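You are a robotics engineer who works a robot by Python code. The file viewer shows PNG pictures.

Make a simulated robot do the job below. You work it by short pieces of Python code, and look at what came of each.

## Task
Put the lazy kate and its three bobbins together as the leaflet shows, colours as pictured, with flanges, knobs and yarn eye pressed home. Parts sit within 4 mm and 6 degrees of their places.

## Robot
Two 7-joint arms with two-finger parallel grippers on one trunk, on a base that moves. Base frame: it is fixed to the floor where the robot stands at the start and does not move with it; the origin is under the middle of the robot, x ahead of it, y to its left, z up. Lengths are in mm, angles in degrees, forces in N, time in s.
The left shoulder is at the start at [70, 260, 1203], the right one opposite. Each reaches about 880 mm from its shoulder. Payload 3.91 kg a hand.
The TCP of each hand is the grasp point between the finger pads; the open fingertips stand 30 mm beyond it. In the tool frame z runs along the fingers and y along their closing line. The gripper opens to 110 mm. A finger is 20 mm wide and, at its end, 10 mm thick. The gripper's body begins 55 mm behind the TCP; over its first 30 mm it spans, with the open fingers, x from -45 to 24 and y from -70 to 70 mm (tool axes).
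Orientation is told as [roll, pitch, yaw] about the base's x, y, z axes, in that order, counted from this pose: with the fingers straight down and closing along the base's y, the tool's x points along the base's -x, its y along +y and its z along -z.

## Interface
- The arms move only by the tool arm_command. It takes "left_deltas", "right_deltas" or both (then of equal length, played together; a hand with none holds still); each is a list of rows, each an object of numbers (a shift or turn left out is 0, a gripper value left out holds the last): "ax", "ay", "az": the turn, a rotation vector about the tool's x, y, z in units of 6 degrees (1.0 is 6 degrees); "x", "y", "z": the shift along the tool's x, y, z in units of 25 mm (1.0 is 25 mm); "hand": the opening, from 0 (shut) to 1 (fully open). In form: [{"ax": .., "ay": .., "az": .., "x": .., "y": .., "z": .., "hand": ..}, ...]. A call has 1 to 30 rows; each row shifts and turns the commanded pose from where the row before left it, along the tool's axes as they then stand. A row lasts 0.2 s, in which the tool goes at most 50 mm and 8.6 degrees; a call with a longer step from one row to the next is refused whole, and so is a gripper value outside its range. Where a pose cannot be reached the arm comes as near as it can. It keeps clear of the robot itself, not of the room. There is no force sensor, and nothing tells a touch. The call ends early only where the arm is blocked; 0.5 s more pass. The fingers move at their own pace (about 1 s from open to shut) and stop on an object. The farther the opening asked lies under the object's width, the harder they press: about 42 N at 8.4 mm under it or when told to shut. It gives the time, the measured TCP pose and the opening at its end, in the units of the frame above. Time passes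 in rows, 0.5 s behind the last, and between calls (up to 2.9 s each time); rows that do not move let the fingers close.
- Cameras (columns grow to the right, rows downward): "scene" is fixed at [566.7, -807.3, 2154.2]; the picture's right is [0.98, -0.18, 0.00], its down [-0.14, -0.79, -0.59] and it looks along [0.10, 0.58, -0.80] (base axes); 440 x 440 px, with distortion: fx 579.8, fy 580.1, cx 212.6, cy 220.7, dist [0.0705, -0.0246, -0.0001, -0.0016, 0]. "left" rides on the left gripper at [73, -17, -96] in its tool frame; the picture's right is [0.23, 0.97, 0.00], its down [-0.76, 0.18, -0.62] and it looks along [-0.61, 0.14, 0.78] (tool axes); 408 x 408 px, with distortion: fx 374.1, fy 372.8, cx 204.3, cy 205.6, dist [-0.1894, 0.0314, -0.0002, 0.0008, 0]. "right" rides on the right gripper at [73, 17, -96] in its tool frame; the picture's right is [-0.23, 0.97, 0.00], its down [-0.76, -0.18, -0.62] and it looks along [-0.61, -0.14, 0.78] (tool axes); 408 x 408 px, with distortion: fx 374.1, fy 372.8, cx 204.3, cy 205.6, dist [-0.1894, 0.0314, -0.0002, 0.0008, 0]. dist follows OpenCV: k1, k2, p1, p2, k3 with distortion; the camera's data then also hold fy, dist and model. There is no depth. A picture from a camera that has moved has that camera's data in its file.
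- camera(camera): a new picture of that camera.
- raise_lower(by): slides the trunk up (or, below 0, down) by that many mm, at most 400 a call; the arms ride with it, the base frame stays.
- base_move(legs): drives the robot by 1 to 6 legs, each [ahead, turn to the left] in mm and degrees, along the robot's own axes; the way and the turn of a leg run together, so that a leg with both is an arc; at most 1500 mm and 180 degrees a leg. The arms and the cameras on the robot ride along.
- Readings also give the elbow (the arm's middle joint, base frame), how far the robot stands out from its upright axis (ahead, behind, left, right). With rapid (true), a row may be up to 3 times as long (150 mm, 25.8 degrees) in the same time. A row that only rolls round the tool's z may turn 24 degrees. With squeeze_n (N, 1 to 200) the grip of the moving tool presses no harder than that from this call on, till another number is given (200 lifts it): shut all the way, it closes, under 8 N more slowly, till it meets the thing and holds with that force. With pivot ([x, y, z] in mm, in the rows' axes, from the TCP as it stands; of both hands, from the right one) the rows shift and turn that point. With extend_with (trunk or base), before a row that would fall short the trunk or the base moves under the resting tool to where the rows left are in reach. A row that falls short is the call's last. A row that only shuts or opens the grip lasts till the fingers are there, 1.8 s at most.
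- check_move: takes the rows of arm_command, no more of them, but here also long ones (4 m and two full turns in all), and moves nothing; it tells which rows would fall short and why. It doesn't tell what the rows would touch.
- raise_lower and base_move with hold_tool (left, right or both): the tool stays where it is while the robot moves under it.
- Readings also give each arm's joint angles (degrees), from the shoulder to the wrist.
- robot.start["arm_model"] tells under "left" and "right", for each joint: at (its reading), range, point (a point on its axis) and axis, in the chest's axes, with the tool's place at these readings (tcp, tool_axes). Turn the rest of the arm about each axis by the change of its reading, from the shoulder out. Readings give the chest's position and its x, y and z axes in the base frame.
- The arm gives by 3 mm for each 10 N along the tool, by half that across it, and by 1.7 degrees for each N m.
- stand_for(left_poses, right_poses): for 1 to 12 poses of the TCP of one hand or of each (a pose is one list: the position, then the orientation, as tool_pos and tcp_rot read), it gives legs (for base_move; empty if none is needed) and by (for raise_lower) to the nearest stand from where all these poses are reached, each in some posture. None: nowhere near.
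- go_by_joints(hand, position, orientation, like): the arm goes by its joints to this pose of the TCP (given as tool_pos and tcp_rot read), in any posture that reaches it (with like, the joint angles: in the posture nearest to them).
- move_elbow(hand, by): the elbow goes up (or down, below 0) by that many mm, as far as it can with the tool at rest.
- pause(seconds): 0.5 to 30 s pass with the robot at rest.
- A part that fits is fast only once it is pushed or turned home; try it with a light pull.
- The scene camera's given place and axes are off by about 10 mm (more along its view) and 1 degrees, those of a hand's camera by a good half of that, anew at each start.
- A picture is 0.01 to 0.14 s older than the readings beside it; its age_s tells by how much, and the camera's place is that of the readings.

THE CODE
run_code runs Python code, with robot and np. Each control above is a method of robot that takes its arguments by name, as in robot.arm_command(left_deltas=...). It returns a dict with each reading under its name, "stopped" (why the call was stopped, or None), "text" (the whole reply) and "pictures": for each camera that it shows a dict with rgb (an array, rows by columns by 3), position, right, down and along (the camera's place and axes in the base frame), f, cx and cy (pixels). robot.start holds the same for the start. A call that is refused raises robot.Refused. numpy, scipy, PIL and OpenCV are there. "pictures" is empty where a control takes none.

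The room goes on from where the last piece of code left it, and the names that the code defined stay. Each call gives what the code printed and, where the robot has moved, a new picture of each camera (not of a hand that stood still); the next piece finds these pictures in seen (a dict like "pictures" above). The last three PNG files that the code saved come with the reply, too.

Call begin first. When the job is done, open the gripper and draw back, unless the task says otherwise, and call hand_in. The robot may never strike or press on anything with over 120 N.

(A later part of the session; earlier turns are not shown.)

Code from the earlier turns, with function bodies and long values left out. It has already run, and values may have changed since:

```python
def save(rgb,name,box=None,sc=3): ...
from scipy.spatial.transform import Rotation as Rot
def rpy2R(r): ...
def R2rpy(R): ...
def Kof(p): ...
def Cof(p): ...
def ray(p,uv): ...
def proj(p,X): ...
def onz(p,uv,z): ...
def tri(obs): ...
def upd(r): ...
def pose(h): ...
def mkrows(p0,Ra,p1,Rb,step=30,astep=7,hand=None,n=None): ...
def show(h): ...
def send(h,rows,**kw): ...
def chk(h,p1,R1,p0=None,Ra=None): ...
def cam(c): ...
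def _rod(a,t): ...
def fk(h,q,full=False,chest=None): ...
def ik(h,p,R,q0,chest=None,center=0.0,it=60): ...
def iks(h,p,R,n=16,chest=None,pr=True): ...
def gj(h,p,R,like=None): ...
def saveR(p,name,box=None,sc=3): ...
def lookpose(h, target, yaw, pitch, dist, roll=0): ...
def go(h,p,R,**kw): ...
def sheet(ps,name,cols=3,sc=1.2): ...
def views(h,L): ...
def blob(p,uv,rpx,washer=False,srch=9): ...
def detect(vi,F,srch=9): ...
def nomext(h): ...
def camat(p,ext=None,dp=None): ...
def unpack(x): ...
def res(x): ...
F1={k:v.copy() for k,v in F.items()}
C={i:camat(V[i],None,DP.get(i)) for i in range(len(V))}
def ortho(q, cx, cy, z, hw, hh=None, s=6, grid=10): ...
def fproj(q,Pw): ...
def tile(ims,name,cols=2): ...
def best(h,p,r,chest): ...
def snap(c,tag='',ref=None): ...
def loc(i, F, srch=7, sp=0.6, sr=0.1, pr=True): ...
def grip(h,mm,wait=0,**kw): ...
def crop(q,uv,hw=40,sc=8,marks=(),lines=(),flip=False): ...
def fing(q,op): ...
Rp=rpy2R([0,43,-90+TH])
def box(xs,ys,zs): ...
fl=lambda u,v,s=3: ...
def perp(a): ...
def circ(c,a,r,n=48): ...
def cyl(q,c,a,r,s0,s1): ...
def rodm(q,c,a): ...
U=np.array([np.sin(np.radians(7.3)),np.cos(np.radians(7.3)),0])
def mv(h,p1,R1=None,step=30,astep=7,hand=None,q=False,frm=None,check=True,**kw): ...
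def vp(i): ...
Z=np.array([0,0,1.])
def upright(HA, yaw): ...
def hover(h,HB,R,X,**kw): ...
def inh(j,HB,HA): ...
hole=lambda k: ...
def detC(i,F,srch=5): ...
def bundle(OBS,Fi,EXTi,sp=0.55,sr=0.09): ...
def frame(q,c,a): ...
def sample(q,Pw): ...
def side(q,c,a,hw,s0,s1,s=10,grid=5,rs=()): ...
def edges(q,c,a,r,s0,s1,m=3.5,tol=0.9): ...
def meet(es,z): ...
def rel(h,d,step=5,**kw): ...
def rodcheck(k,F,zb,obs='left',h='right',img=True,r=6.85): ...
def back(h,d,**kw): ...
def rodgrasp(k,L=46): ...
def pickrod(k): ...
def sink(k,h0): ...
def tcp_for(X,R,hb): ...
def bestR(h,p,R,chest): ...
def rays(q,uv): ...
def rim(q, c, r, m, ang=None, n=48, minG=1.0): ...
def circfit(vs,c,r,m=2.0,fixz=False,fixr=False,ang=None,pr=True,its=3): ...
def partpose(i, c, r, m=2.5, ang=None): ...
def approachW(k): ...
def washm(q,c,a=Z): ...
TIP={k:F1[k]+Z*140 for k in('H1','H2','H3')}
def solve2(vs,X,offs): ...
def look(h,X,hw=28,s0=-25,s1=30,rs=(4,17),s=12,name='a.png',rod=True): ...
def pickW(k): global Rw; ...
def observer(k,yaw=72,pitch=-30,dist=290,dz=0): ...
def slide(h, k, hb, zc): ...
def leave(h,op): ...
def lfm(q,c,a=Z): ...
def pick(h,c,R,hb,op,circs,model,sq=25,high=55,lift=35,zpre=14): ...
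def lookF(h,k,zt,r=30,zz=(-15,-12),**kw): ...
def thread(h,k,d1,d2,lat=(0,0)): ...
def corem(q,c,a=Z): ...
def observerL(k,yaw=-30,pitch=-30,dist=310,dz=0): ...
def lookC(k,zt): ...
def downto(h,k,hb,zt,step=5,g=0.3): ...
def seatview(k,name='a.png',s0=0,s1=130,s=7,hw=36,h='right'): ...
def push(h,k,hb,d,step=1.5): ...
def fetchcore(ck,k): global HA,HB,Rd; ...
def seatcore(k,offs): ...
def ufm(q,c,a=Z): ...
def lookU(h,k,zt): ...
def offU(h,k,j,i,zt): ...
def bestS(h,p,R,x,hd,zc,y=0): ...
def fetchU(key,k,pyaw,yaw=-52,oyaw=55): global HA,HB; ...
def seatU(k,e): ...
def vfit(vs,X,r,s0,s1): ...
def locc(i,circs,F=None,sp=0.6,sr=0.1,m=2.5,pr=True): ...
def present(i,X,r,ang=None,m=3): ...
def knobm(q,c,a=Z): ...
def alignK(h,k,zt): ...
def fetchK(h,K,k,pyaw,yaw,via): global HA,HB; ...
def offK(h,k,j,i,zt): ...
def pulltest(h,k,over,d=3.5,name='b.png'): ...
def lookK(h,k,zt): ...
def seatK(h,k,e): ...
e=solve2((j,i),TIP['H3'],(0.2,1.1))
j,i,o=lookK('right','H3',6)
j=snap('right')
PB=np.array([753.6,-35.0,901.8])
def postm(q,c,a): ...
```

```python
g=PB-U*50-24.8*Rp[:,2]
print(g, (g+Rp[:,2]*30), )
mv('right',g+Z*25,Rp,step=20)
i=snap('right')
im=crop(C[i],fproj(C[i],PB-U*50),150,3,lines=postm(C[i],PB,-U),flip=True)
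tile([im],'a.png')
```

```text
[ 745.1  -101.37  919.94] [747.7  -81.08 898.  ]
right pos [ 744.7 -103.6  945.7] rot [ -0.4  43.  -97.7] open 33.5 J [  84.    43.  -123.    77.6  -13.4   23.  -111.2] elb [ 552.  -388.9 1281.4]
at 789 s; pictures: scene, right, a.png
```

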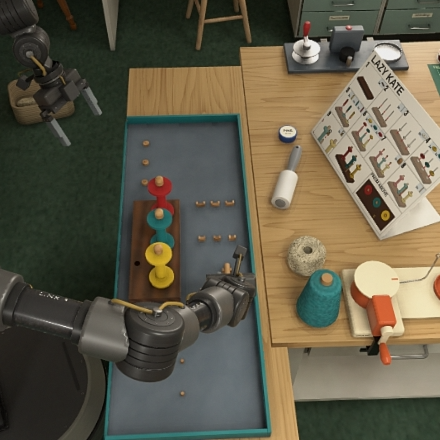

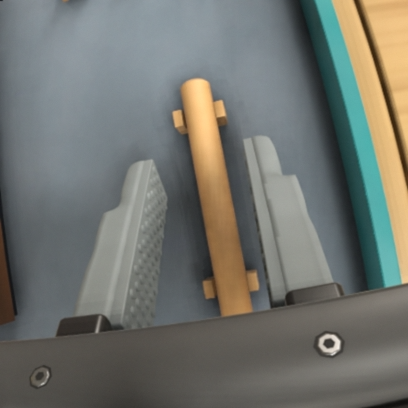

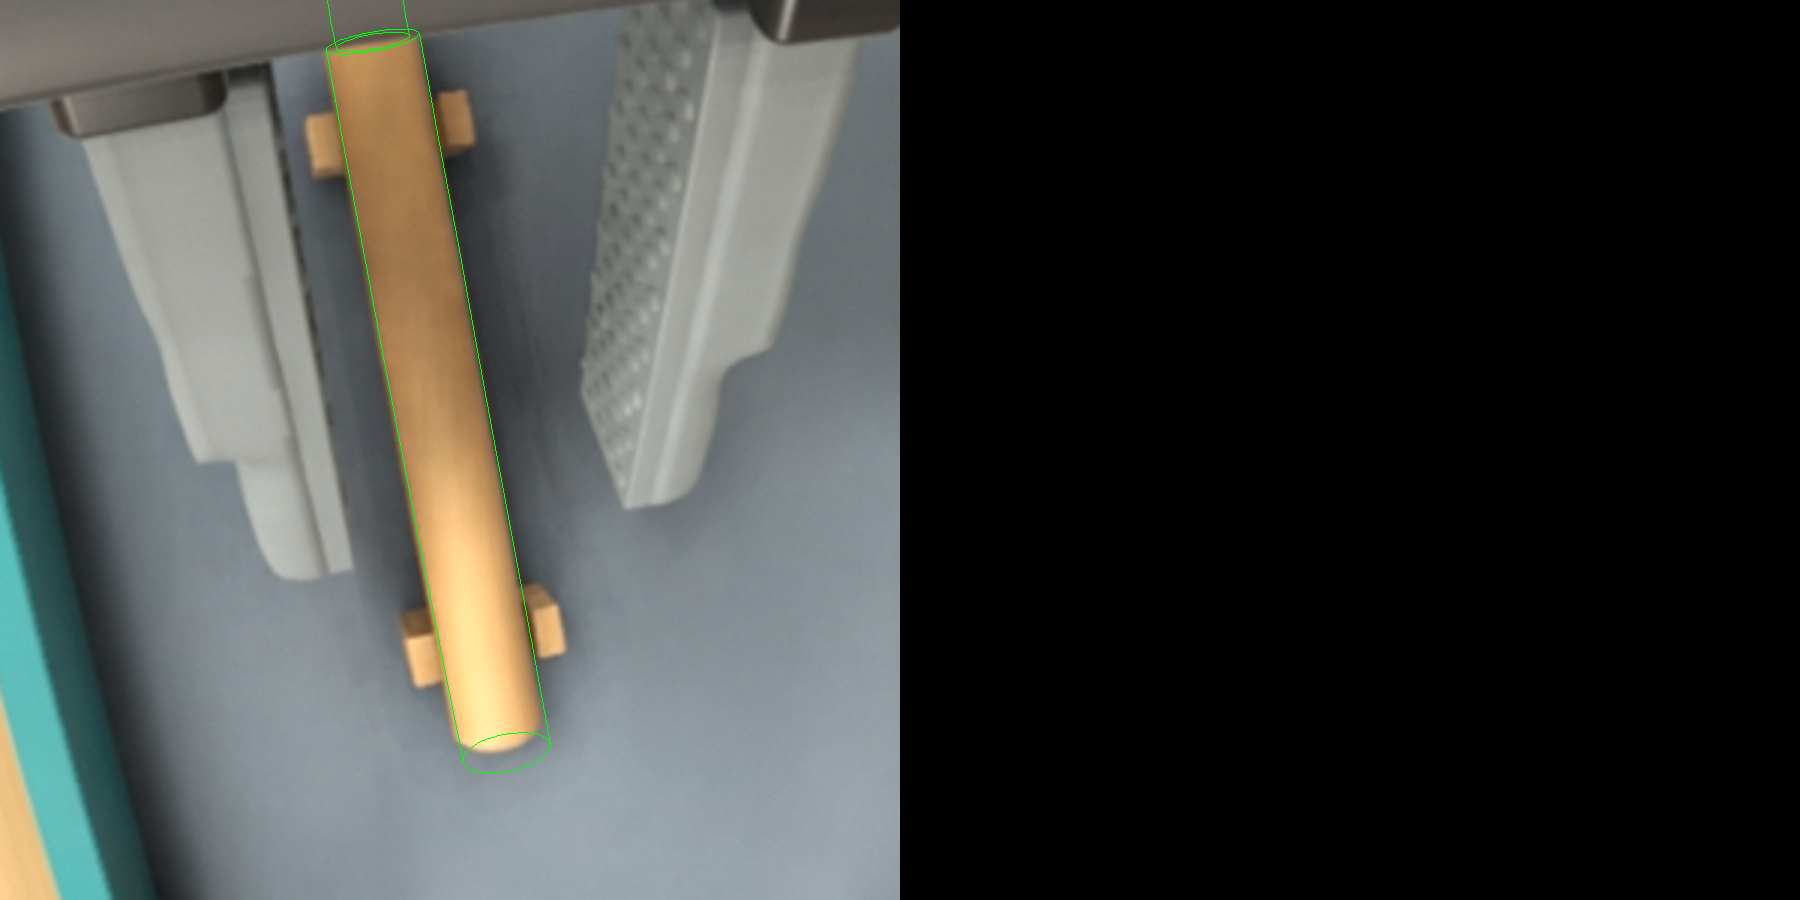

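```python
mv('right',g-Z*1.0,Rp,step=6)
i=snap('right');tp,tR=vp(i)
HB=tR.T@(PB-tp);HA=tR.T@(-U);print(HB,HA)
HB[1]=0;HA[1]=0;HA/=np.linalg.norm(HA)
im0=crop(C[i],fproj(C[i],PB-U*50),150,3,lines=postm(C[i],PB,-U),flip=True)
grip('right',0)
rel('right',[0,0,60],step=8)
j=snap('right');b,a=inh(j,HB,HA)
tile([im0,crop(C[j],fproj(C[j],b+a*50),150,3,lines=postm(C[j],b,a),flip=True)],'a.png')
```

```text
right pos [743.9 -99.1 918.7] rot [ -0.2  43.  -97.5] open 33.5 J [  80.5   41.3 -122.6   74.1  -11.5   23.3 -112.2] elb [ 552.6 -383.  1262. ]
[35.88  1.45 56.56] [-0.73  0.   -0.68]
right opening 12.4
right pos [ 743.9 -100.1  978.9] rot [  0.4  42.9 -97.1] open 12.3 J [  88.8   44.4 -124.2   81.9  -14.9   21.8 -109.4] elb [ 549.  -396.2 1305.2]
at 793 s; pictures: scene, right, a.png
```

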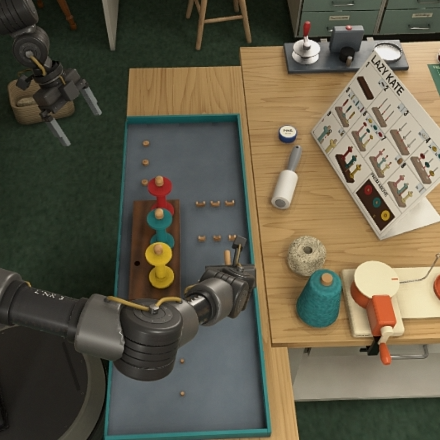

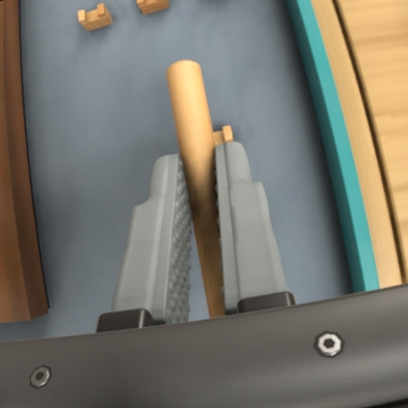

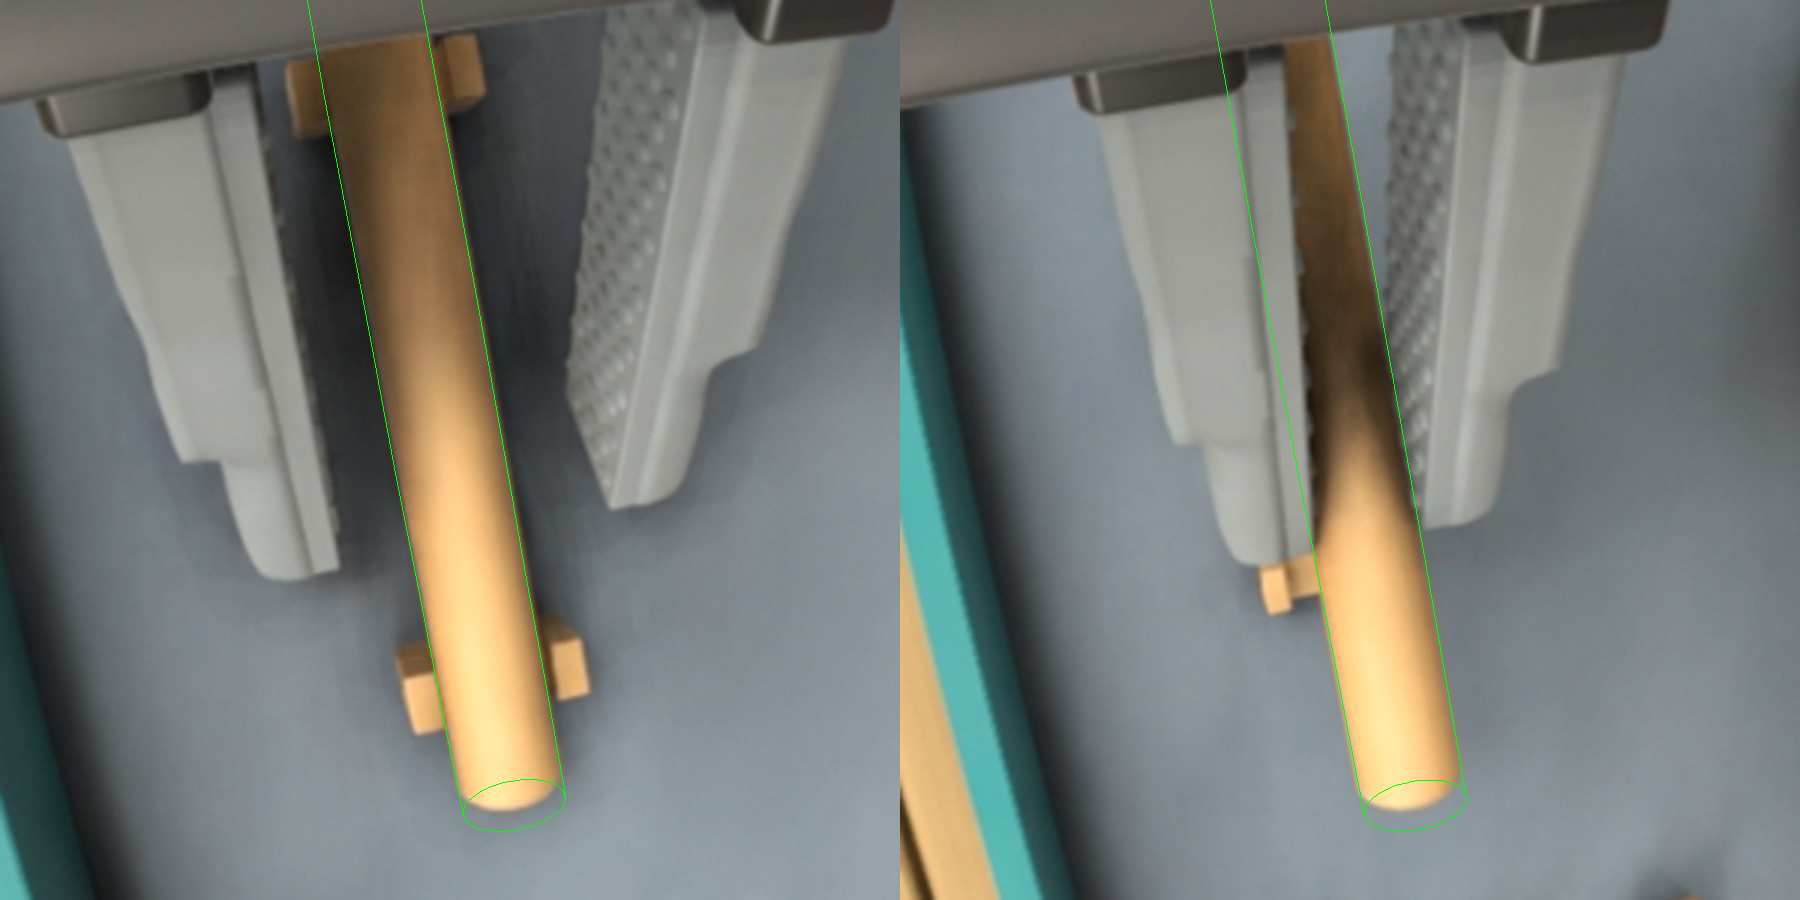

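```python
mv('right',[720,-160,1130],Rp,step=25)
W=[([690,-200,1160],rpy2R([0,15,175])),([640,-220,1160],rpy2R([0,-20,100])),([610,-200,1170],upright(HA,45))]
p0,Ra=pose('right')
rows=[]
for p,R in W:
    rows+=mkrows(p0,Ra,np.array(p,float),R,200,30,None);p0,Ra=np.array(p,float),R
print(len(rows));print(robot.check_move(right_deltas=rows)['text'])
print(R2rpy(upright(HA,45)))
```

```text
right pos [ 719.5 -159.  1131. ] rot [  0.   43.  -97.1] open 12.3 J [ 109.7   57.5 -123.    96.3  -31.7   27.2 -107.7] elb [ 498.5 -470.2 1393.1]
10
every row is in reach
[ -0. -47.  45.]
at 795 s; pictures: scene, right
```

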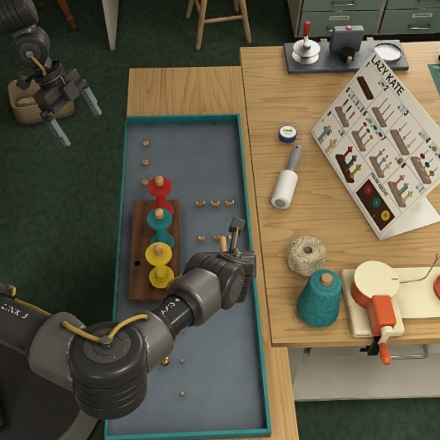

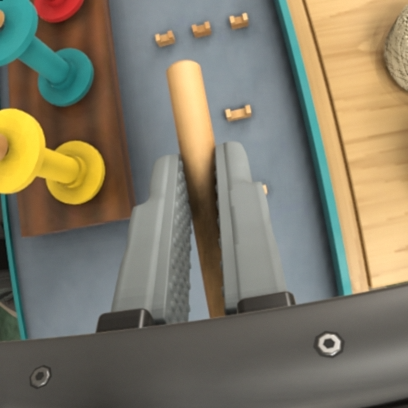

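```python
for p,R in W[:2]: mv('right',p,R,step=25)
for yaw in(10,20,28):
    R=upright(HA,yaw)
    for x,hd in[(73,15),(20,5),(-20,5),(-60,5),(-60,15),(-20,15)]:
        p=F1['H4']-Z*20-R@HB
        print(yaw,x,hd,bestS('right',p,R,x,hd,1326),bestS('right',p+Z*60,R,x,hd,1326))
```

```text
right pos [ 690.3 -200.6 1160.1] rot [  0.2  15.  174.9] open 12.3 J [ 121.6   43.3 -122.2  109.2  -71.8    3.2   -7.4] elb [ 517.7 -399.2 1468.2]
right pos [ 641.8 -220.  1159.5] rot [  0.5 -20.4 100.1] open 12.3 J [ 116.2   58.9 -112.5  106.1  -69.8   25.6   55.3] elb [ 485.3 -478.8 1417.5]
10 73 15 (array([  27.,   26.,  -63.,  130.,  -35., -104.,  104.]), 11) (array([  15.,   14.,  -40.,  137.,  -38., -111.,   81.]), 4)
10 20 5 (array([ 38.,  20., -70., 116., -23., -91.,  91.]), 24) (array([  27.,   11.,  -48.,  123.,  -30., -100.,   74.]), 15)
10 -20 5 (array([ 39.,  19., -66., 111., -23., -86.,  86.]), 29) (array([ 29.,  10., -44., 117., -31., -95.,  72.]), 20)
10 -60 5 (array([ 46.,  18., -64., 102., -48., -79., 110.]), 36) (array([ 32.,   9., -40., 110., -34., -90.,  72.]), 25)
10 -60 15 (array([ 33.,  27., -54., 113., -27., -85.,  88.]), 30) (array([ 24.,  15., -29., 119., -33., -95.,  69.]), 20)
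10 -20 15 (array([ 32.,  28., -58., 119., -27., -91.,  93.]), 24) (array([ 21.,  15., -33., 125., -32., -99.,  71.]), 16)
20 73 15 (array([ 25.,  29., -58., 132., -42., -94., 101.]), 12) (array([  71.,   29., -121.,  140.,   29., -101.,   85.]), 4)
20 20 5 (array([ 35.,  23., -63., 118., -32., -82.,  87.]), 26) (array([ 18.,   7., -35., 125., -31., -92.,  54.]), 19)
20 -20 5 (array([ 48.,  23., -71., 111., -51., -74., 114.]), 33) (array([ 20.,   4., -29., 118., -34., -88.,  52.]), 26)
20 -60 5 (array([ 58.,  23., -81., 104., -44., -66., 115.]), 40) (array([ 25.,   3., -25., 111., -44., -84.,  58.]), 26)
20 -60 15 (array([ 54.,  34., -76., 113., -52., -71., 126.]), 31) (array([ 16.,   5., -13., 121., -35., -88.,  45.]), 23)
20 -20 15 (array([ 28.,  30., -51., 120., -34., -81.,  87.]), 24) (array([ 13.,   8., -19., 127., -30., -91.,  47.]), 17)
28 73 15 (array([  63.,   35., -113.,  133.,   -2.,  -86.,  102.]), 11) (array([  3.,  10., -25., 141., -24., -93.,  40.]), 3)
28 20 5 (array([ 51.,  27., -79., 118., -45., -71., 111.]), 26) (array([  86.,   16., -110.,  125.,  -67.,  -61.,  169.]), 3)
28 -20 5 (array([ 36.,  23., -56., 112., -40., -68.,  83.]), 32) (array([ 76.,  23., -94., 118., -61., -59., 144.]), 23)
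28 -60 5 (array([ 39.,  23., -56., 105., -39., -63.,  81.]), 39) (array([ 71.,  25., -87., 110., -54., -55., 128.]), 30)
28 -60 15 (array([ 33.,  33., -49., 114., -41., -67.,  88.]), 30) (array([ 73.,  36., -90., 120., -60., -59., 141.]), 24)
28 -20 15 (array([ 30.,  33., -49., 121., -43., -72.,  90.]), 23) (array([  86.,   29., -109.,  127.,  -65.,  -62.,  166.]), 6)
at 801 s; pictures: scene, right
```

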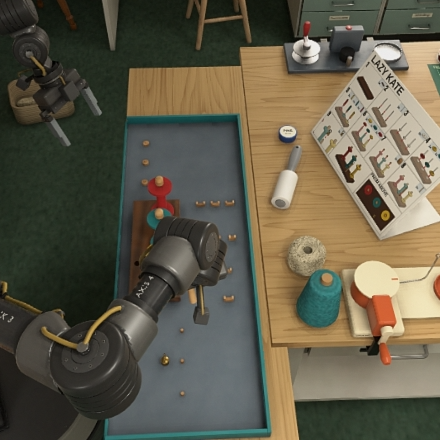

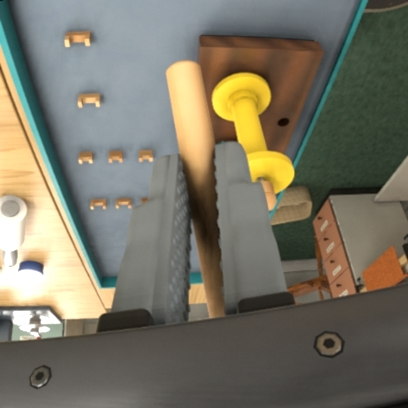

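```python
mv('right',*W[2],step=25)
r=robot.base_move(legs=[[0,-10],[-80,0]]);upd(r);print(r['stopped']);print(r['text'][:900])
show('right');show('left')
```

```text
right pos [ 609.1 -201.1 1169.8] rot [ -0.3 -47.4  45. ] open 12.4 J [ 107.6   79.2 -103.7  138.6  -47.7  -17.6  114.1] elb [ 395.7 -562.  1351.1]
None
t: 805.9
left_tool_pos: [401.3, 177.6, 1177.6]
left_tcp_rot: [-0.1, -24.9, -49.9]
left_opening: 109.6
left_joint angles: [119.8, 37.4, -107.8, 139.5, -55.5, -2.5, 137.9]
left_elbow: [301.3, 489.0, 1482.1]
right_tool_pos: [490.1, -294.9, 1167.5]
right_tcp_rot: [-0.2, -47.2, 35.0]
right_opening: 12.3
right_joint angles: [107.5, 79.2, -103.6, 138.6, -47.7, -17.6, 114.0]
right_elbow: [213.0, -616.7, 1353.2]
trunk travel left (down, up): [-840.0, 100.0]
robot x, y, heading: [-8.2, -11.7, 4.9]
stands out: [502.0, 284.0, 540.0, 696.0]
chest position: [-2.4, -5.9, 1330.1]
chest axes: [[0.9962, 0.0875, -0.0028], [-0.0875, 0.9962, -0.0002], [0.0028, 0.0004, 1.0]]
right pos [ 490.1 -294.9 1167.5] rot [ -0.2 -47.2  35. ] open 12.3 J [ 107.5   79.2 -103.6  138.6  -47.7  -17.6  114. ] elb [ 213.  -616.7 1353.2]
left pos [ 401.3  177.6 1177.6] rot [ -0.1 -24.9 -49.9] open 109.6 J [ 119.8   37.4 -107.8  139.5  -55.5   -2.5  137.9] elb [ 301.3  489.  1482.1]
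at 806 s; pictures: scene, right, left
```

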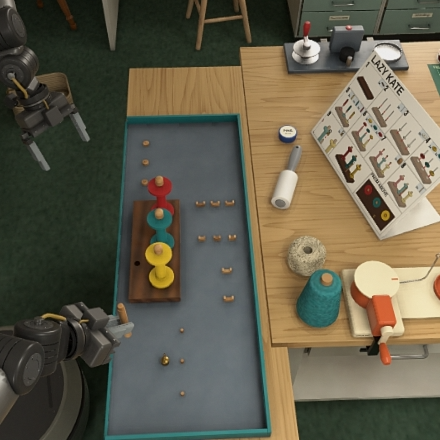

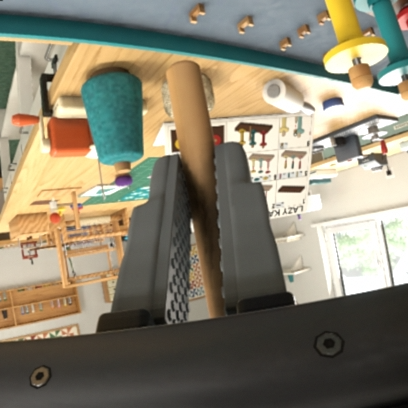

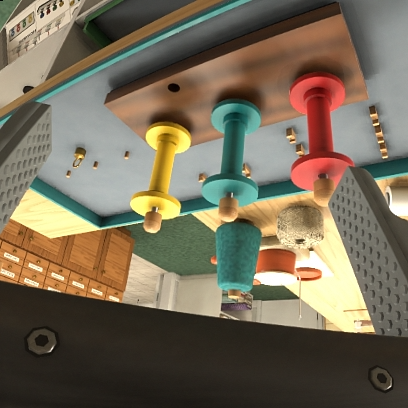

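```python
Ru=upright(HA,20)
p,R=lookpose('left',F1['H4']+Z*12,-65,-24,320);print(p)
print(chk('left',p,R,*pose('left')))
mv('left',p,R)
hover('right',HB,Ru,F1['H4']+[-25,-40,165])
hover('right',HB,Ru,F1['H4']+[0,0,35],step=15)
j=snap('right');i=snap('left')
b,a=inh(j,HB,HA);print(b,a)
tile([side(C[v],F1['H4'],Z,25,-15,170,5,rs=[7]) for v in(j,i)],'a.png')
```

```text
[ 442.11  119.63 1055.23]
every row is in reach
left pos [ 440.4  117.8 1056.8] rot [ -0.2 -24.1 -65.2] open 109.6 J [  99.5   27.5 -111.4  122.5  -48.6  -10.6  110.4] elb [ 369.9  439.1 1376.7]
Traceback (most recent call last):
  File "code117", line 5, in <module>
    hover('right',HB,Ru,F1['H4']+[-25,-40,165])
    ~~~~~^^^^^^^^^^^^^^^^^^^^^^^^^^^^^^^^^^^^^^
  File "code33", line 3, in hover
    def hover(h,HB,R,X,**kw): return mv(h,np.array(X,float)-R@HB,R,**kw)
                                     ~~^^^^^^^^^^^^^^^^^^^^^^^^^^^^^^^^^
  File "code30", line 7, in mv
    if 'every row' not in t: raise RuntimeError(t)
                             ^^^^^^^^^^^^^^^^^^^^^
RuntimeError: right hand would fall short: row 8, 9, 10 (row 8: joint 3, 4, 7 at its end (1 is at the shoulder); short by 21.0 mm and 2.0 degrees; another posture of the arm reaches the last pose; with extend_with the robot looks for a place from which the rows are in reach)
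at 807 s; pictures: scene, left
```

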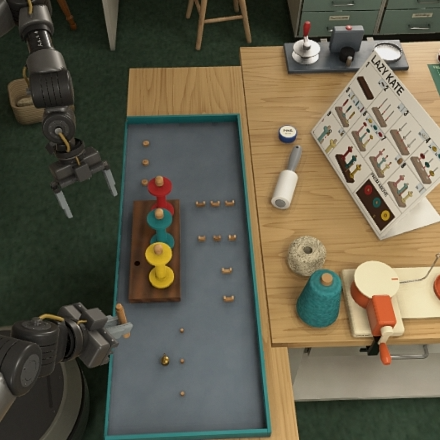

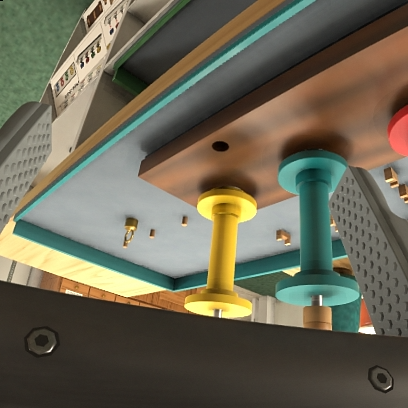

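```python
def chkpath(h,W):
    p0,Ra=pose(h);rows=[]
    for p,R in W:
        rows+=mkrows(p0,Ra,np.array(p,float),R,60,15,None);p0,Ra=np.array(p,float),R
    return robot.check_move(**{h+'_deltas':rows})['text']
def at(X,R): return (np.array(X,float)-R@HB,R)
for yaw in (20,25):
    Ru=upright(HA,yaw)
    W=[at([495,-230,975],upright(HA,30)),at([490,-60,955],Ru),at(F1['H4']+Z*35,Ru),at(F1['H4']-Z*24,Ru)]
    print(yaw,chkpath('right',W))
```

```text
20 right hand would fall short: row 6, 7, 8 (row 6: joint 3, 7 at its end (1 is at the shoulder); short by 40.0 mm and 3.0 degrees; another posture of the arm reaches the last pose; with extend_with the robot looks for a place from which the rows are in reach)
25 right hand would fall short: row 6 (row 6: joint 5, 7 at its end (1 is at the shoulder); short by 10.0 mm and 1.0 degrees; another posture of the arm reaches the last pose; with extend_with the robot looks for a place from which the rows are in reach)
at 807 s; pictures: scene
```

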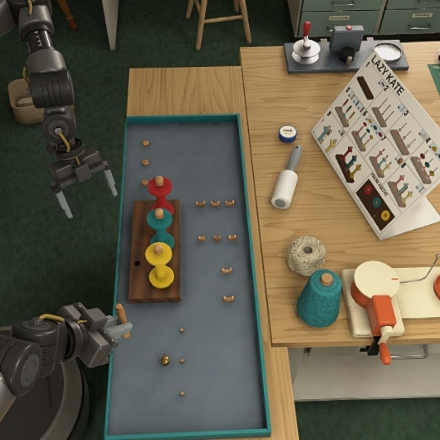

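```python
mv('right',*at([505,-250,1020],upright(HA,35)),step=20)
r=robot.move_elbow(hand='right',by=-150);upd(r);print(r['stopped']);show('right')
for yaw in (20,25):
    Ru=upright(HA,yaw)
    W=[at([495,-200,985],upright(HA,30)),at([490,-60,955],Ru),at(F1['H4']+Z*35,Ru),at(F1['H4']-Z*24,Ru)]
    print(yaw,chkpath('right',W))
```

```text
right pos [ 493.3 -259.2 1085.8] rot [  0.2 -47.   34.7] open 12.3 J [  90.6   72.  -107.8  135.8  -31.2  -31.8  104.2] elb [ 263.1 -595.9 1322.5]
None
right pos [ 493.5 -259.3 1086.1] rot [  0.1 -47.   34.7] open 12.3 J [ 32.1  60.8 -25.7 136.2 -69.  -30.5 106.2] elb [ 241.7 -569.6 1176.9]
20 right hand would fall short: row 5, 6, 7 (row 5: joint 5, 7 at its end (1 is at the shoulder); short by 49.0 mm and 4.0 degrees; another posture of the arm reaches the last pose; with extend_with the robot looks for a place from which the rows are in reach)
25 right hand would fall short: row 5 (row 5: joint 5, 7 at its end (1 is at the shoulder); short by 11.0 mm and 1.0 degrees; another posture of the arm reaches the last pose; with extend_with the robot looks for a place from which the rows are in reach)
at 812 s; pictures: scene, right
```

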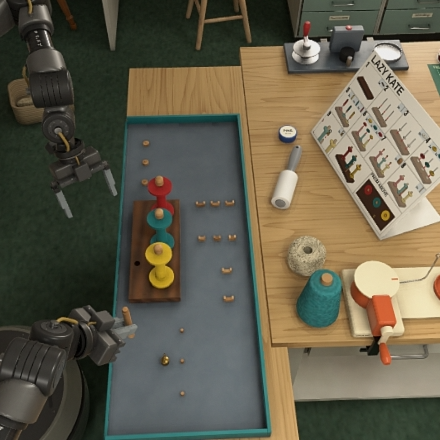

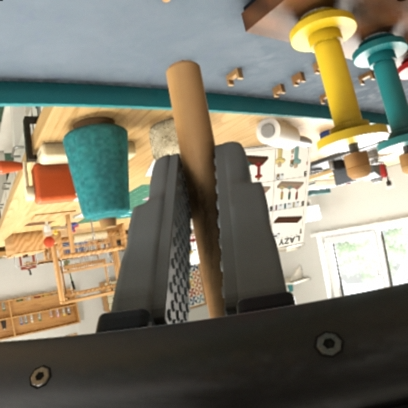

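```python
print([j['range'] for j in robot.start['arm_model']['right']['joints']] if 'joints' in robot.start['arm_model']['right'] else robot.start['arm_model']['right'])
Ru=upright(HA,22)
for X,yaw in[([495,-200,985],30),([490,-130,970],26),([490,-60,955],22),(F1['H4']+Z*35,22),(F1['H4']-Z*20,22)]:
    p,R=at(X,upright(HA,yaw));print(X,bestS('right',p,R,-2.4,5,1330,y=-6))
```

```text
{'at': [143.28, 33.65, -88.58, 128.96, -83.65, 53.73, -170.75], 'range': [[-66.0, 170.0], [-23.0, 147.0], [-147.0, 147.0], [2.0, 144.0], [-84.0, 84.0], [-115.0, 115.0], [-172.0, 172.0]], 'point': [[69.9, -187.9, 0.1], [69.9, -260.3, 0.1], [126.3, -323.2, 75.8], [267.8, -444.2, 266.8], [269.4, -210.3, 277.3], [331.2, -200.2, 231.5], [331.3, -200.0, 176.5]], 'axis': [[0.0, -1.0, -0.0001], [0.8016, 0.0001, -0.5978], [0.4976, -0.5543, 0.6672], [-0.8096, -0.0207, 0.5866], [0.5827, 0.0922, 0.8075], [-0.1599, 0.9871, 0.0027], [0.0015, 0.003, -1.0]], 'slides': [False, False, False, False, False, False, False], 'tcp': [331.5, -199.6, 41.5], 'tool_axes': [[-1.0, 0.0008, -0.0015], [0.0008, 1.0, 0.003], [0.0015, 0.003, -1.0]]}
[495, -200, 985] (array([ 72.,  62., -93., 139., -38., -50., 113.]), 5)
[490, -130, 970] (array([  87.,   38., -114.,  138.,  -50.,  -64.,  149.]), 6)
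[490, -60, 955] None
[531.38  -6.05 951.43] (array([ 19.,   6., -31., 120., -35., -87.,  53.]), 24)
[531.38  -6.05 896.43] (array([ 51.,  23., -77., 113., -51., -73., 118.]), 31)
at 812 s; pictures: none, as the robot has not moved
```

```python
def handpts(p,R,op,HBp=None):
    P=[]
    for sg in(-1,1):
        for z in np.arange(-55,31,5):
            for x in(-10,0,10):
                for t in(0,10 if z>5 else 16):P.append([x,sg*(op/2+t),z])
    for x in np.linspace(-45,24,8):
        for y in np.linspace(-70,70,15):
            for z in(-55,-70,-85):P.append([x,y,z])
    P=np.array(P,float)
    if HBp is not None:P=np.vstack([P,[HB+HA*s for s in np.arange(0,123,6)]])
    return P@R.T+p
def clear(P):
    out=[]
    for k in('H1','H2','H3'):
        r=np.linalg.norm(P[:,:2]-F1[k][:2],axis=1);z=P[:,2]
        d=[]
        for rr,z0,z1 in[(30,916,936),(12,930,1030),(30,1020,1038),(10,1038,1067)]:
            d.append(np.hypot(np.maximum(r-rr,0),np.maximum(np.maximum(z0-z,z-z1),0)).min())
        out.append(round(min(d)))
    return out
def clearpath(h,W,op,post=True):
    p0,Ra=pose(h);m=[]
    for p,R in W:
        mm=[]
        for t in np.linspace(0,1,15):
            Rt=Ra@Rot.from_rotvec(Rot.from_matrix(Ra.T@R).as_rotvec()*t).as_matrix()
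            mm.append(clear(handpts(p0+(p-p0)*t,Rt,op,1 if post else None)))
        m.append(np.min(mm,0).tolist());p0,Ra=p,R
    return m
for yaw in(22,26):
  for x in(510,520):
    Ru=upright(HA,yaw)
    W=[at([520,-170,965],upright(HA,35)),at([x,-60,948],upright(HA,yaw+6)),at(F1['H4']+Z*30,Ru),at(F1['H4']-Z*24,Ru)]
    print(yaw,x,chkpath('right',W)[:120],clearpath('right',W,12))
```

```text
22 510 every row is in reach [[269, 172, 79], [173, 88, 36], [116, 44, 32], [114, 39, 27]]
22 520 every row is in reach [[269, 172, 79], [168, 81, 28], [116, 44, 27], [114, 39, 27]]
26 510 every row is in reach [[269, 172, 79], [173, 89, 35], [116, 44, 31], [114, 39, 22]]
26 520 every row is in reach [[269, 172, 79], [169, 82, 28], [116, 44, 27], [114, 39, 22]]
at 812 s; pictures: scene
```

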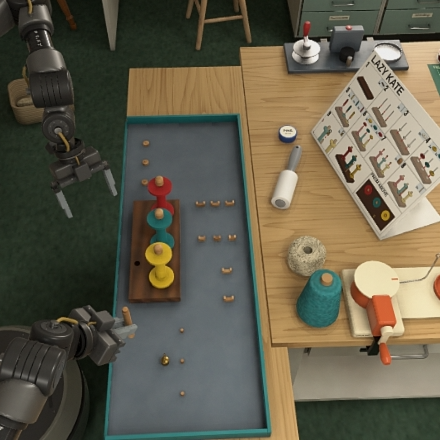

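```python
Ru=upright(HA,22)
W=[at([520,-170,965],upright(HA,35)),at([510,-60,948],upright(HA,28)),at(F1['H4']+Z*30,Ru)]
for p,R in W: mv('right',p,R,step=14,astep=4)
j=snap('right');i=snap('left')
b,a=inh(j,HB,HA);print(b,a)
tile([side(C[v],F1['H4'],Z,25,-15,170,5,rs=[7]) for v in(j,i)],'a.png')
```

```text
right pos [ 504.3 -179.6 1030. ] rot [  0.1 -46.9  35.1] open 12.3 J [ 33.   46.1 -35.7 130.3 -67.8 -45.2 101.2] elb [ 277.6 -506.1 1113.7]
right pos [ 494.7  -67.9 1012. ] rot [  0.2 -46.9  28.3] open 12.3 J [ 60.3  30.4 -76.8 126.9 -73.6 -64.4 140.7] elb [ 402.3 -397.6 1162.5]
right pos [ 515.8  -11.4 1012.1] rot [ -0.5 -47.7  22.1] open 12.3 J [ 71.   15.9 -90.  116.1 -83.2 -65.8 166.2] elb [ 444.  -305.4 1211.3]
[532.37  -5.2  947.5 ] [-0.01  0.    1.  ]
at 817 s; pictures: scene, right, a.png
```

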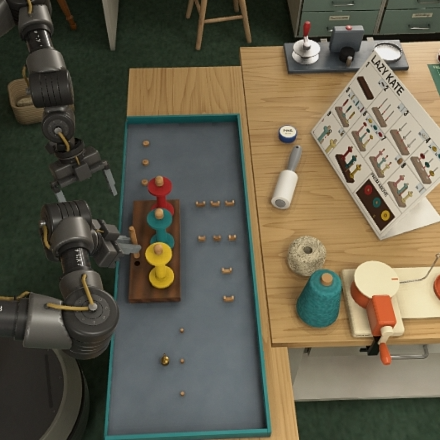

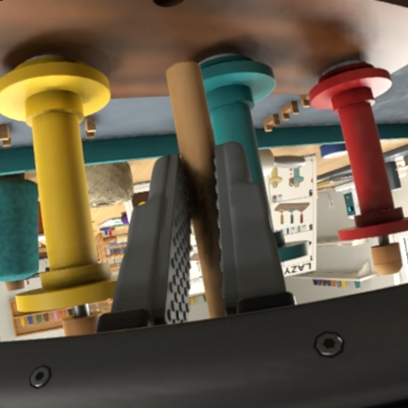

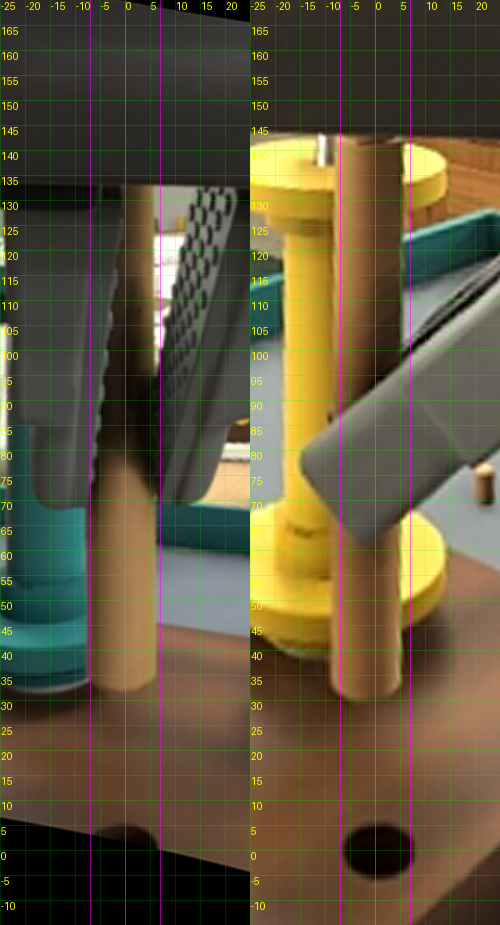

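```python
r=robot.move_elbow(hand='right',by=-90);upd(r);print(r['stopped']);show('right')
hover('right',HB,Ru,F1['H4']+Z*8,step=5)
j=snap('right');i=snap('left')
b,a=inh(j,HB,HA);print(b-F1['H4'],a)
tile([side(C[v],F1['H4'],Z,18,-12,50,14,rs=[7]) for v in(j,i)],'a.png')
tile([side(C[v],F1['H4'],Z,18,-12,140,8,rs=[7]) for v in(j,i)],'b.png')
```

```text
None
right pos [ 515.6  -11.7 1012.4] rot [ -0.4 -47.7  22.1] open 12.3 J [ 71.   16.  -89.9 116.1 -83.1 -65.8 166.1] elb [ 444.  -305.4 1211.3]
right pos [516.2 -13.  988.3] rot [  0.3 -46.7  21.6] open 12.3 J [ 69.8  18.  -92.7 114.3 -71.  -66.3 155.9] elb [ 438.1 -316.  1197.2]
[ 0.11 -0.58  6.97] [ 0.01 -0.    1.  ]
at 819 s; pictures: scene, right, a.png, b.png
```

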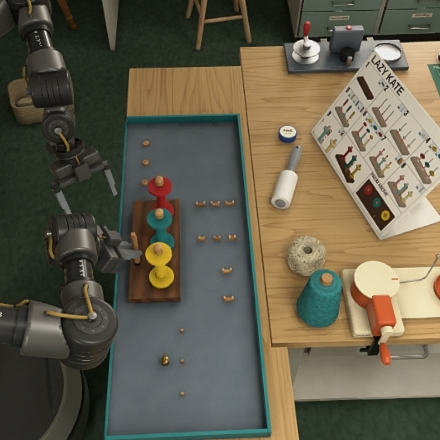

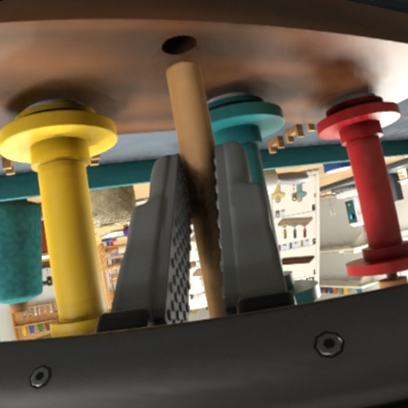

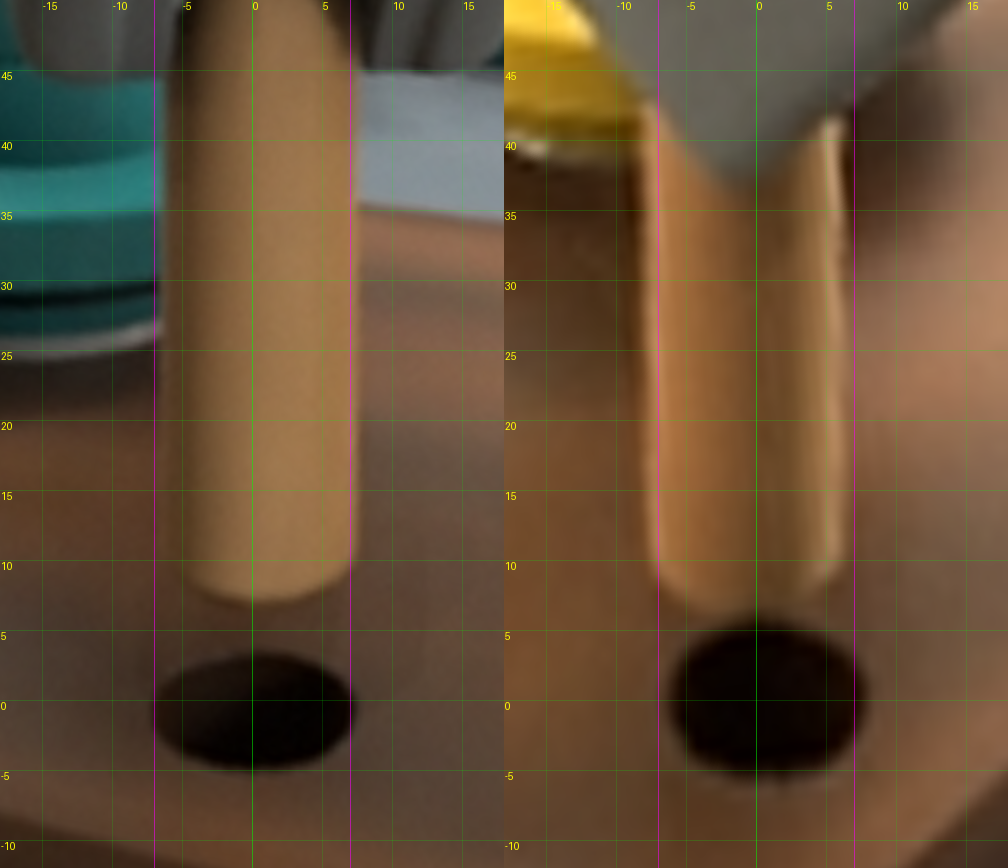

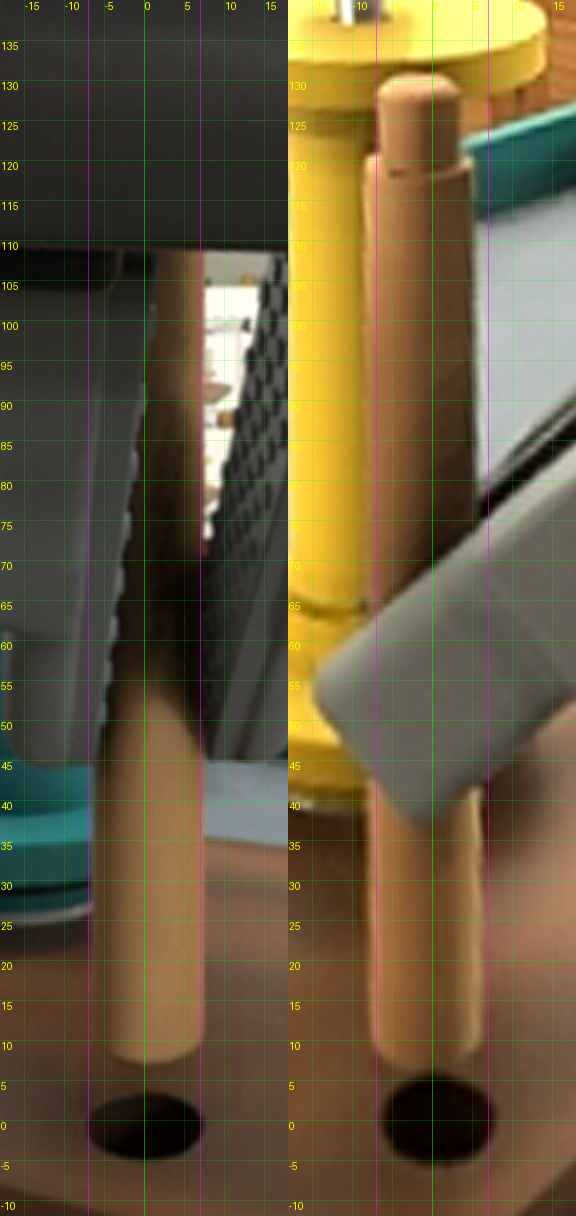

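```python
nj=frame(C[j],F1['H4'],Z)[1];ni=frame(C[i],F1['H4'],Z)[1];print(nj,ni)
e=np.linalg.solve(np.array([nj[:2],ni[:2]]),[0.4,-1.55]);print(e)
rel('right',[-0.85*e[0],-0.85*e[1],-3],step=2)
j=snap('right');i=snap('left')
tile([side(C[v],F1['H4'],Z,18,-12,40,16,rs=[7]) for v in(j,i)],'a.png')
for v in (j,i):
    ed=edges(C[v],F1['H4']+Z*8,Z,6.9,4,18,m=3);print(ed['off'],ed['wid'])
```

```text
[ 0.25 -0.97  0.  ] [-0.82 -0.57  0.  ]
[1.84 0.07]
right pos [515.5 -13.2 985.1] rot [  0.3 -46.7  21.6] open 12.3 J [ 69.4  18.2 -93.  114.4 -70.3 -66.8 155.3] elb [ 435.7 -319.3 1196.3]
0.45000000000016094 14.3
1.1500000000001709 14.200000000000001
at 820 s; pictures: scene, a.png
```

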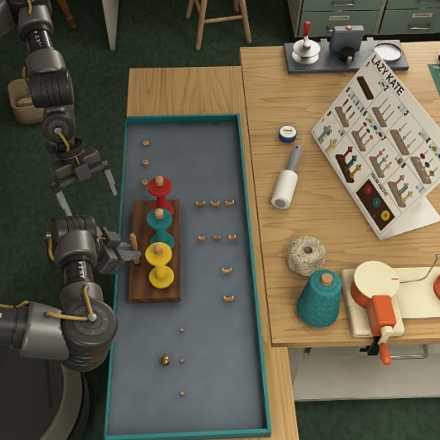

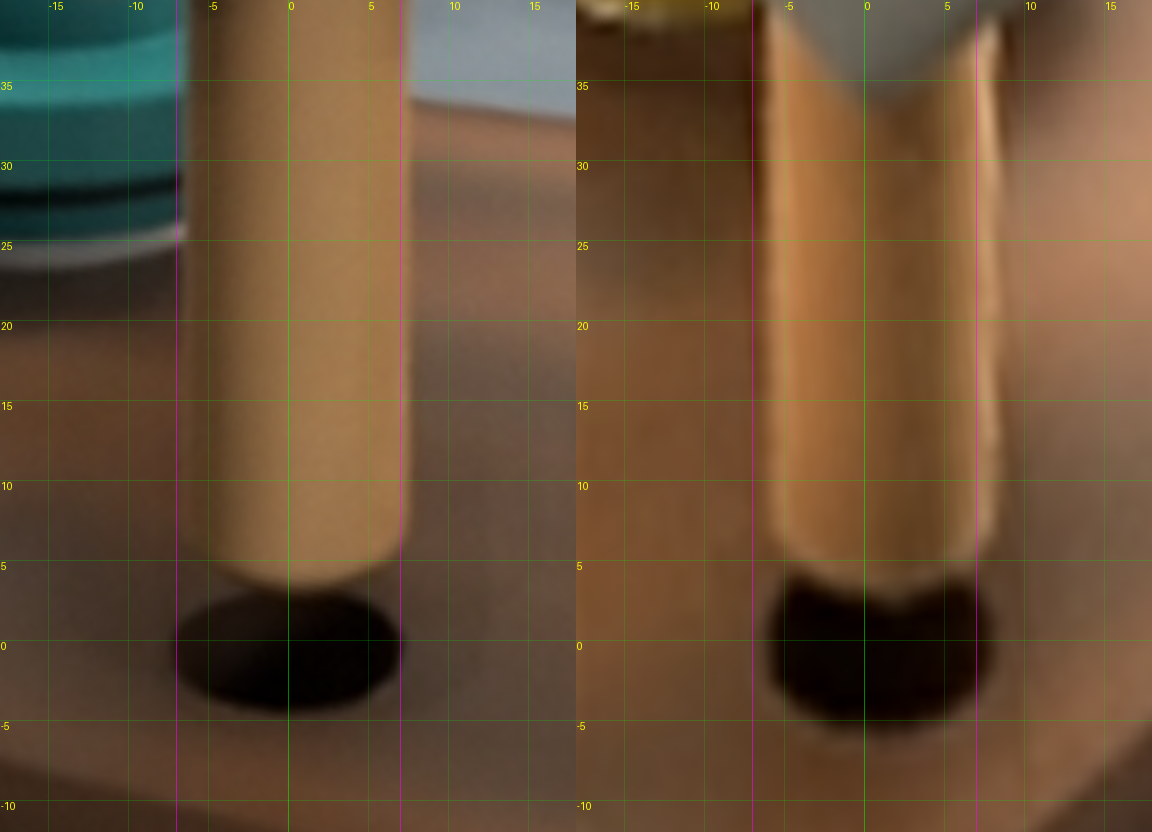

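```python
rel('right',-0.4*nj+[0,0,-1],step=2)
z0=pose('right')[0][2]
rel('right',[0,0,-12],step=1.5);print('went',z0-pose('right')[0][2])
j=snap('right');i=snap('left')
tile([side(C[v],F1['H4'],Z,18,-12,40,16,rs=[7]) for v in(j,i)],'a.png')
```

```text
right pos [515.8 -13.5 984.1] rot [  0.3 -46.7  21.6] open 12.3 J [ 69.3  18.1 -93.1 114.1 -69.6 -66.8 154.6] elb [ 437.6 -314.7 1198.4]
right pos [515.3 -12.8 971.5] rot [  0.1 -46.9  21.7] open 12.3 J [ 68.2  19.  -94.9 113.3 -62.9 -68.1 148.9] elb [ 433.3 -325.7 1187.7]
went 12.600000000000023
at 822 s; pictures: scene, right, a.png
```

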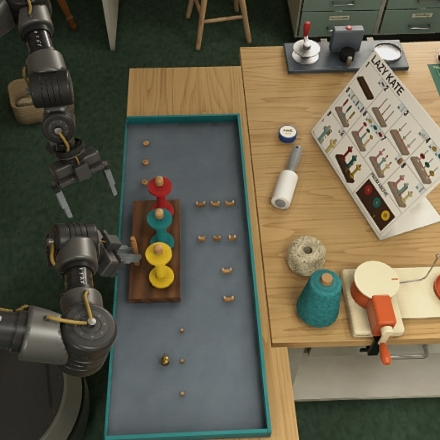

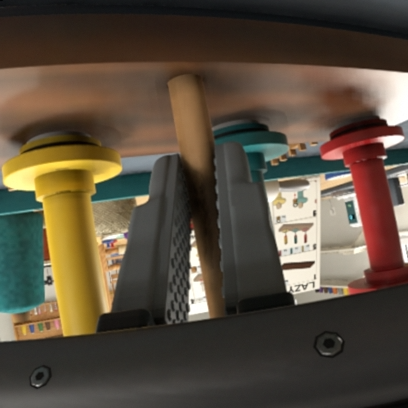

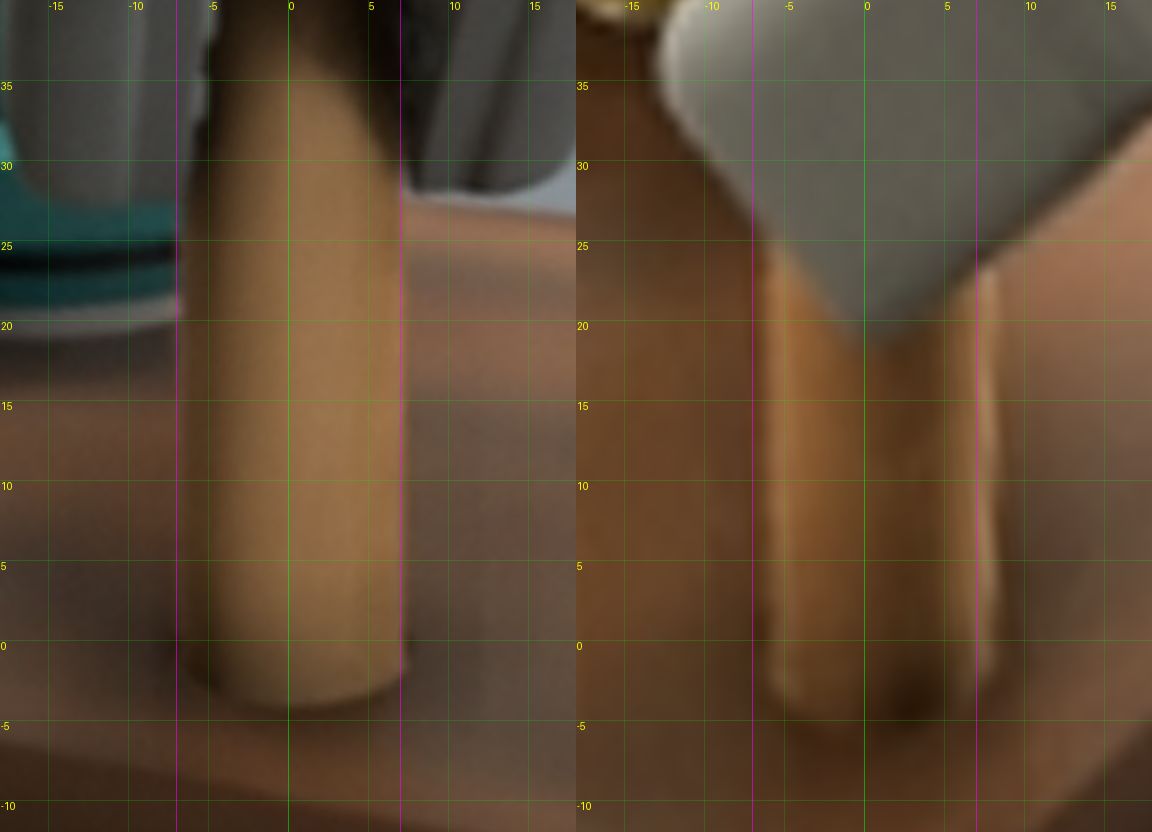

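```python
for d in(9,3,3,2):
    b=push('right','H4',HB,d)
j=snap('right');i=snap('left')
tile([side(C[v],F1['H4'],Z,18,-12,120,8,rs=[7]) for v in(j,i)],'a.png')
```

```text
pushed 9 at [ -1.34  -1.19 -17.77] fk z -16.36
pushed 3 at [ -1.76  -0.86 -21.27] fk z -20.06
pushed 3 at [ -1.78  -1.29 -21.84] fk z -20.93
pushed 2 at [ -1.89  -1.22 -21.91] fk z -21.03
at 826 s; pictures: scene, right, a.png
```

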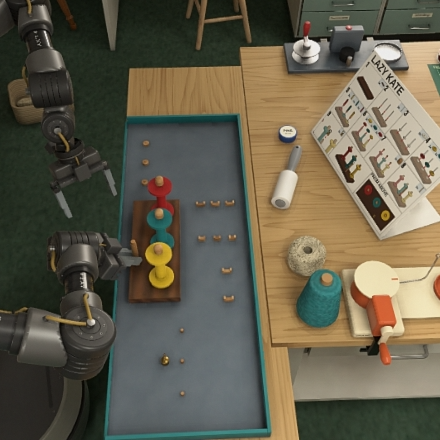

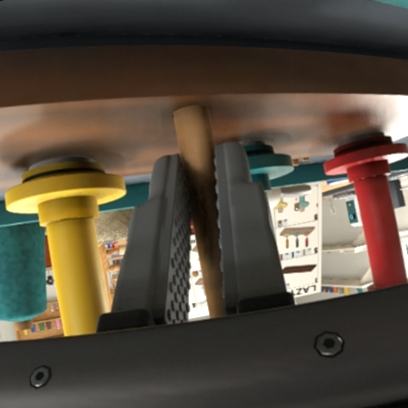

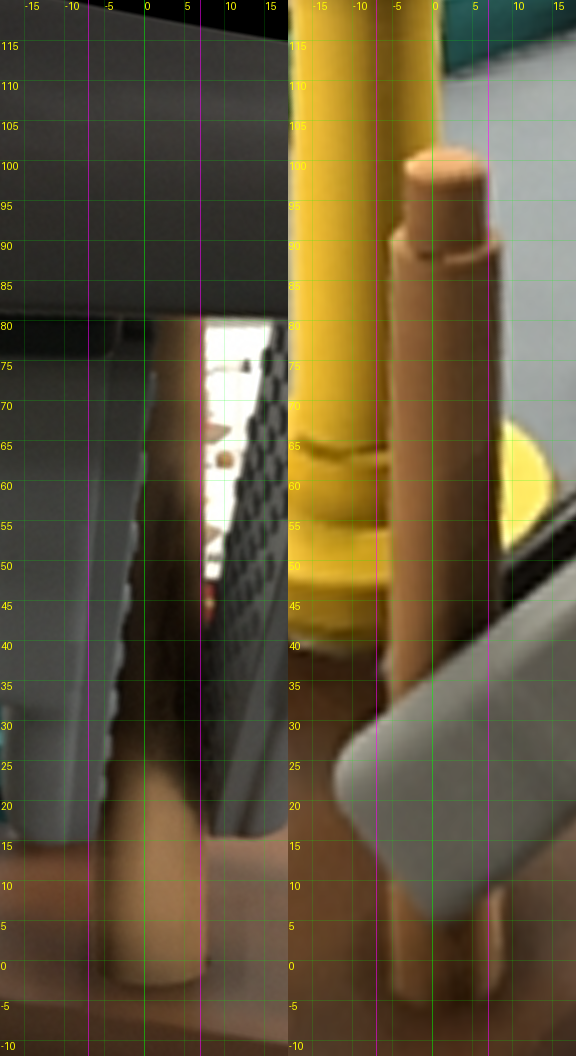

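```python
push('right','H4',HB,-3.5,step=2)
grip('right',40)
p0,Ra=pose('right');d=np.array([np.cos(np.radians(22)),np.sin(np.radians(22)),0])
W=[(p0-d*35+Z*20,Ra),(np.array([490,-90,1010.]),upright(HA,30)),(np.array([500,-190,1060.]),upright(HA,38))]
print(chkpath('right',W),clearpath('right',W,40,False))
mv('right',*W[0],step=8)
j=snap('right');i=snap('left')
tile([side(C[v],F1['H4'],Z,18,-12,120,8,rs=[7]) for v in(j,i)],'a.png')
```

```text
pushed -3.5 at [ -1.94  -0.96 -21.83] fk z -21.07
right opening 40.5
every row is in reach [[108, 41, 21], [142, 81, 45], [188, 104, 45]]
right pos [481.4 -26.4 979. ] rot [  0.4 -46.7  21.6] open 40.5 J [ 68.3  16.1 -95.9 119.2 -83.4 -70.7 172.1] elb [ 435.9 -301.5 1193.2]
at 829 s; pictures: scene, right, a.png
```

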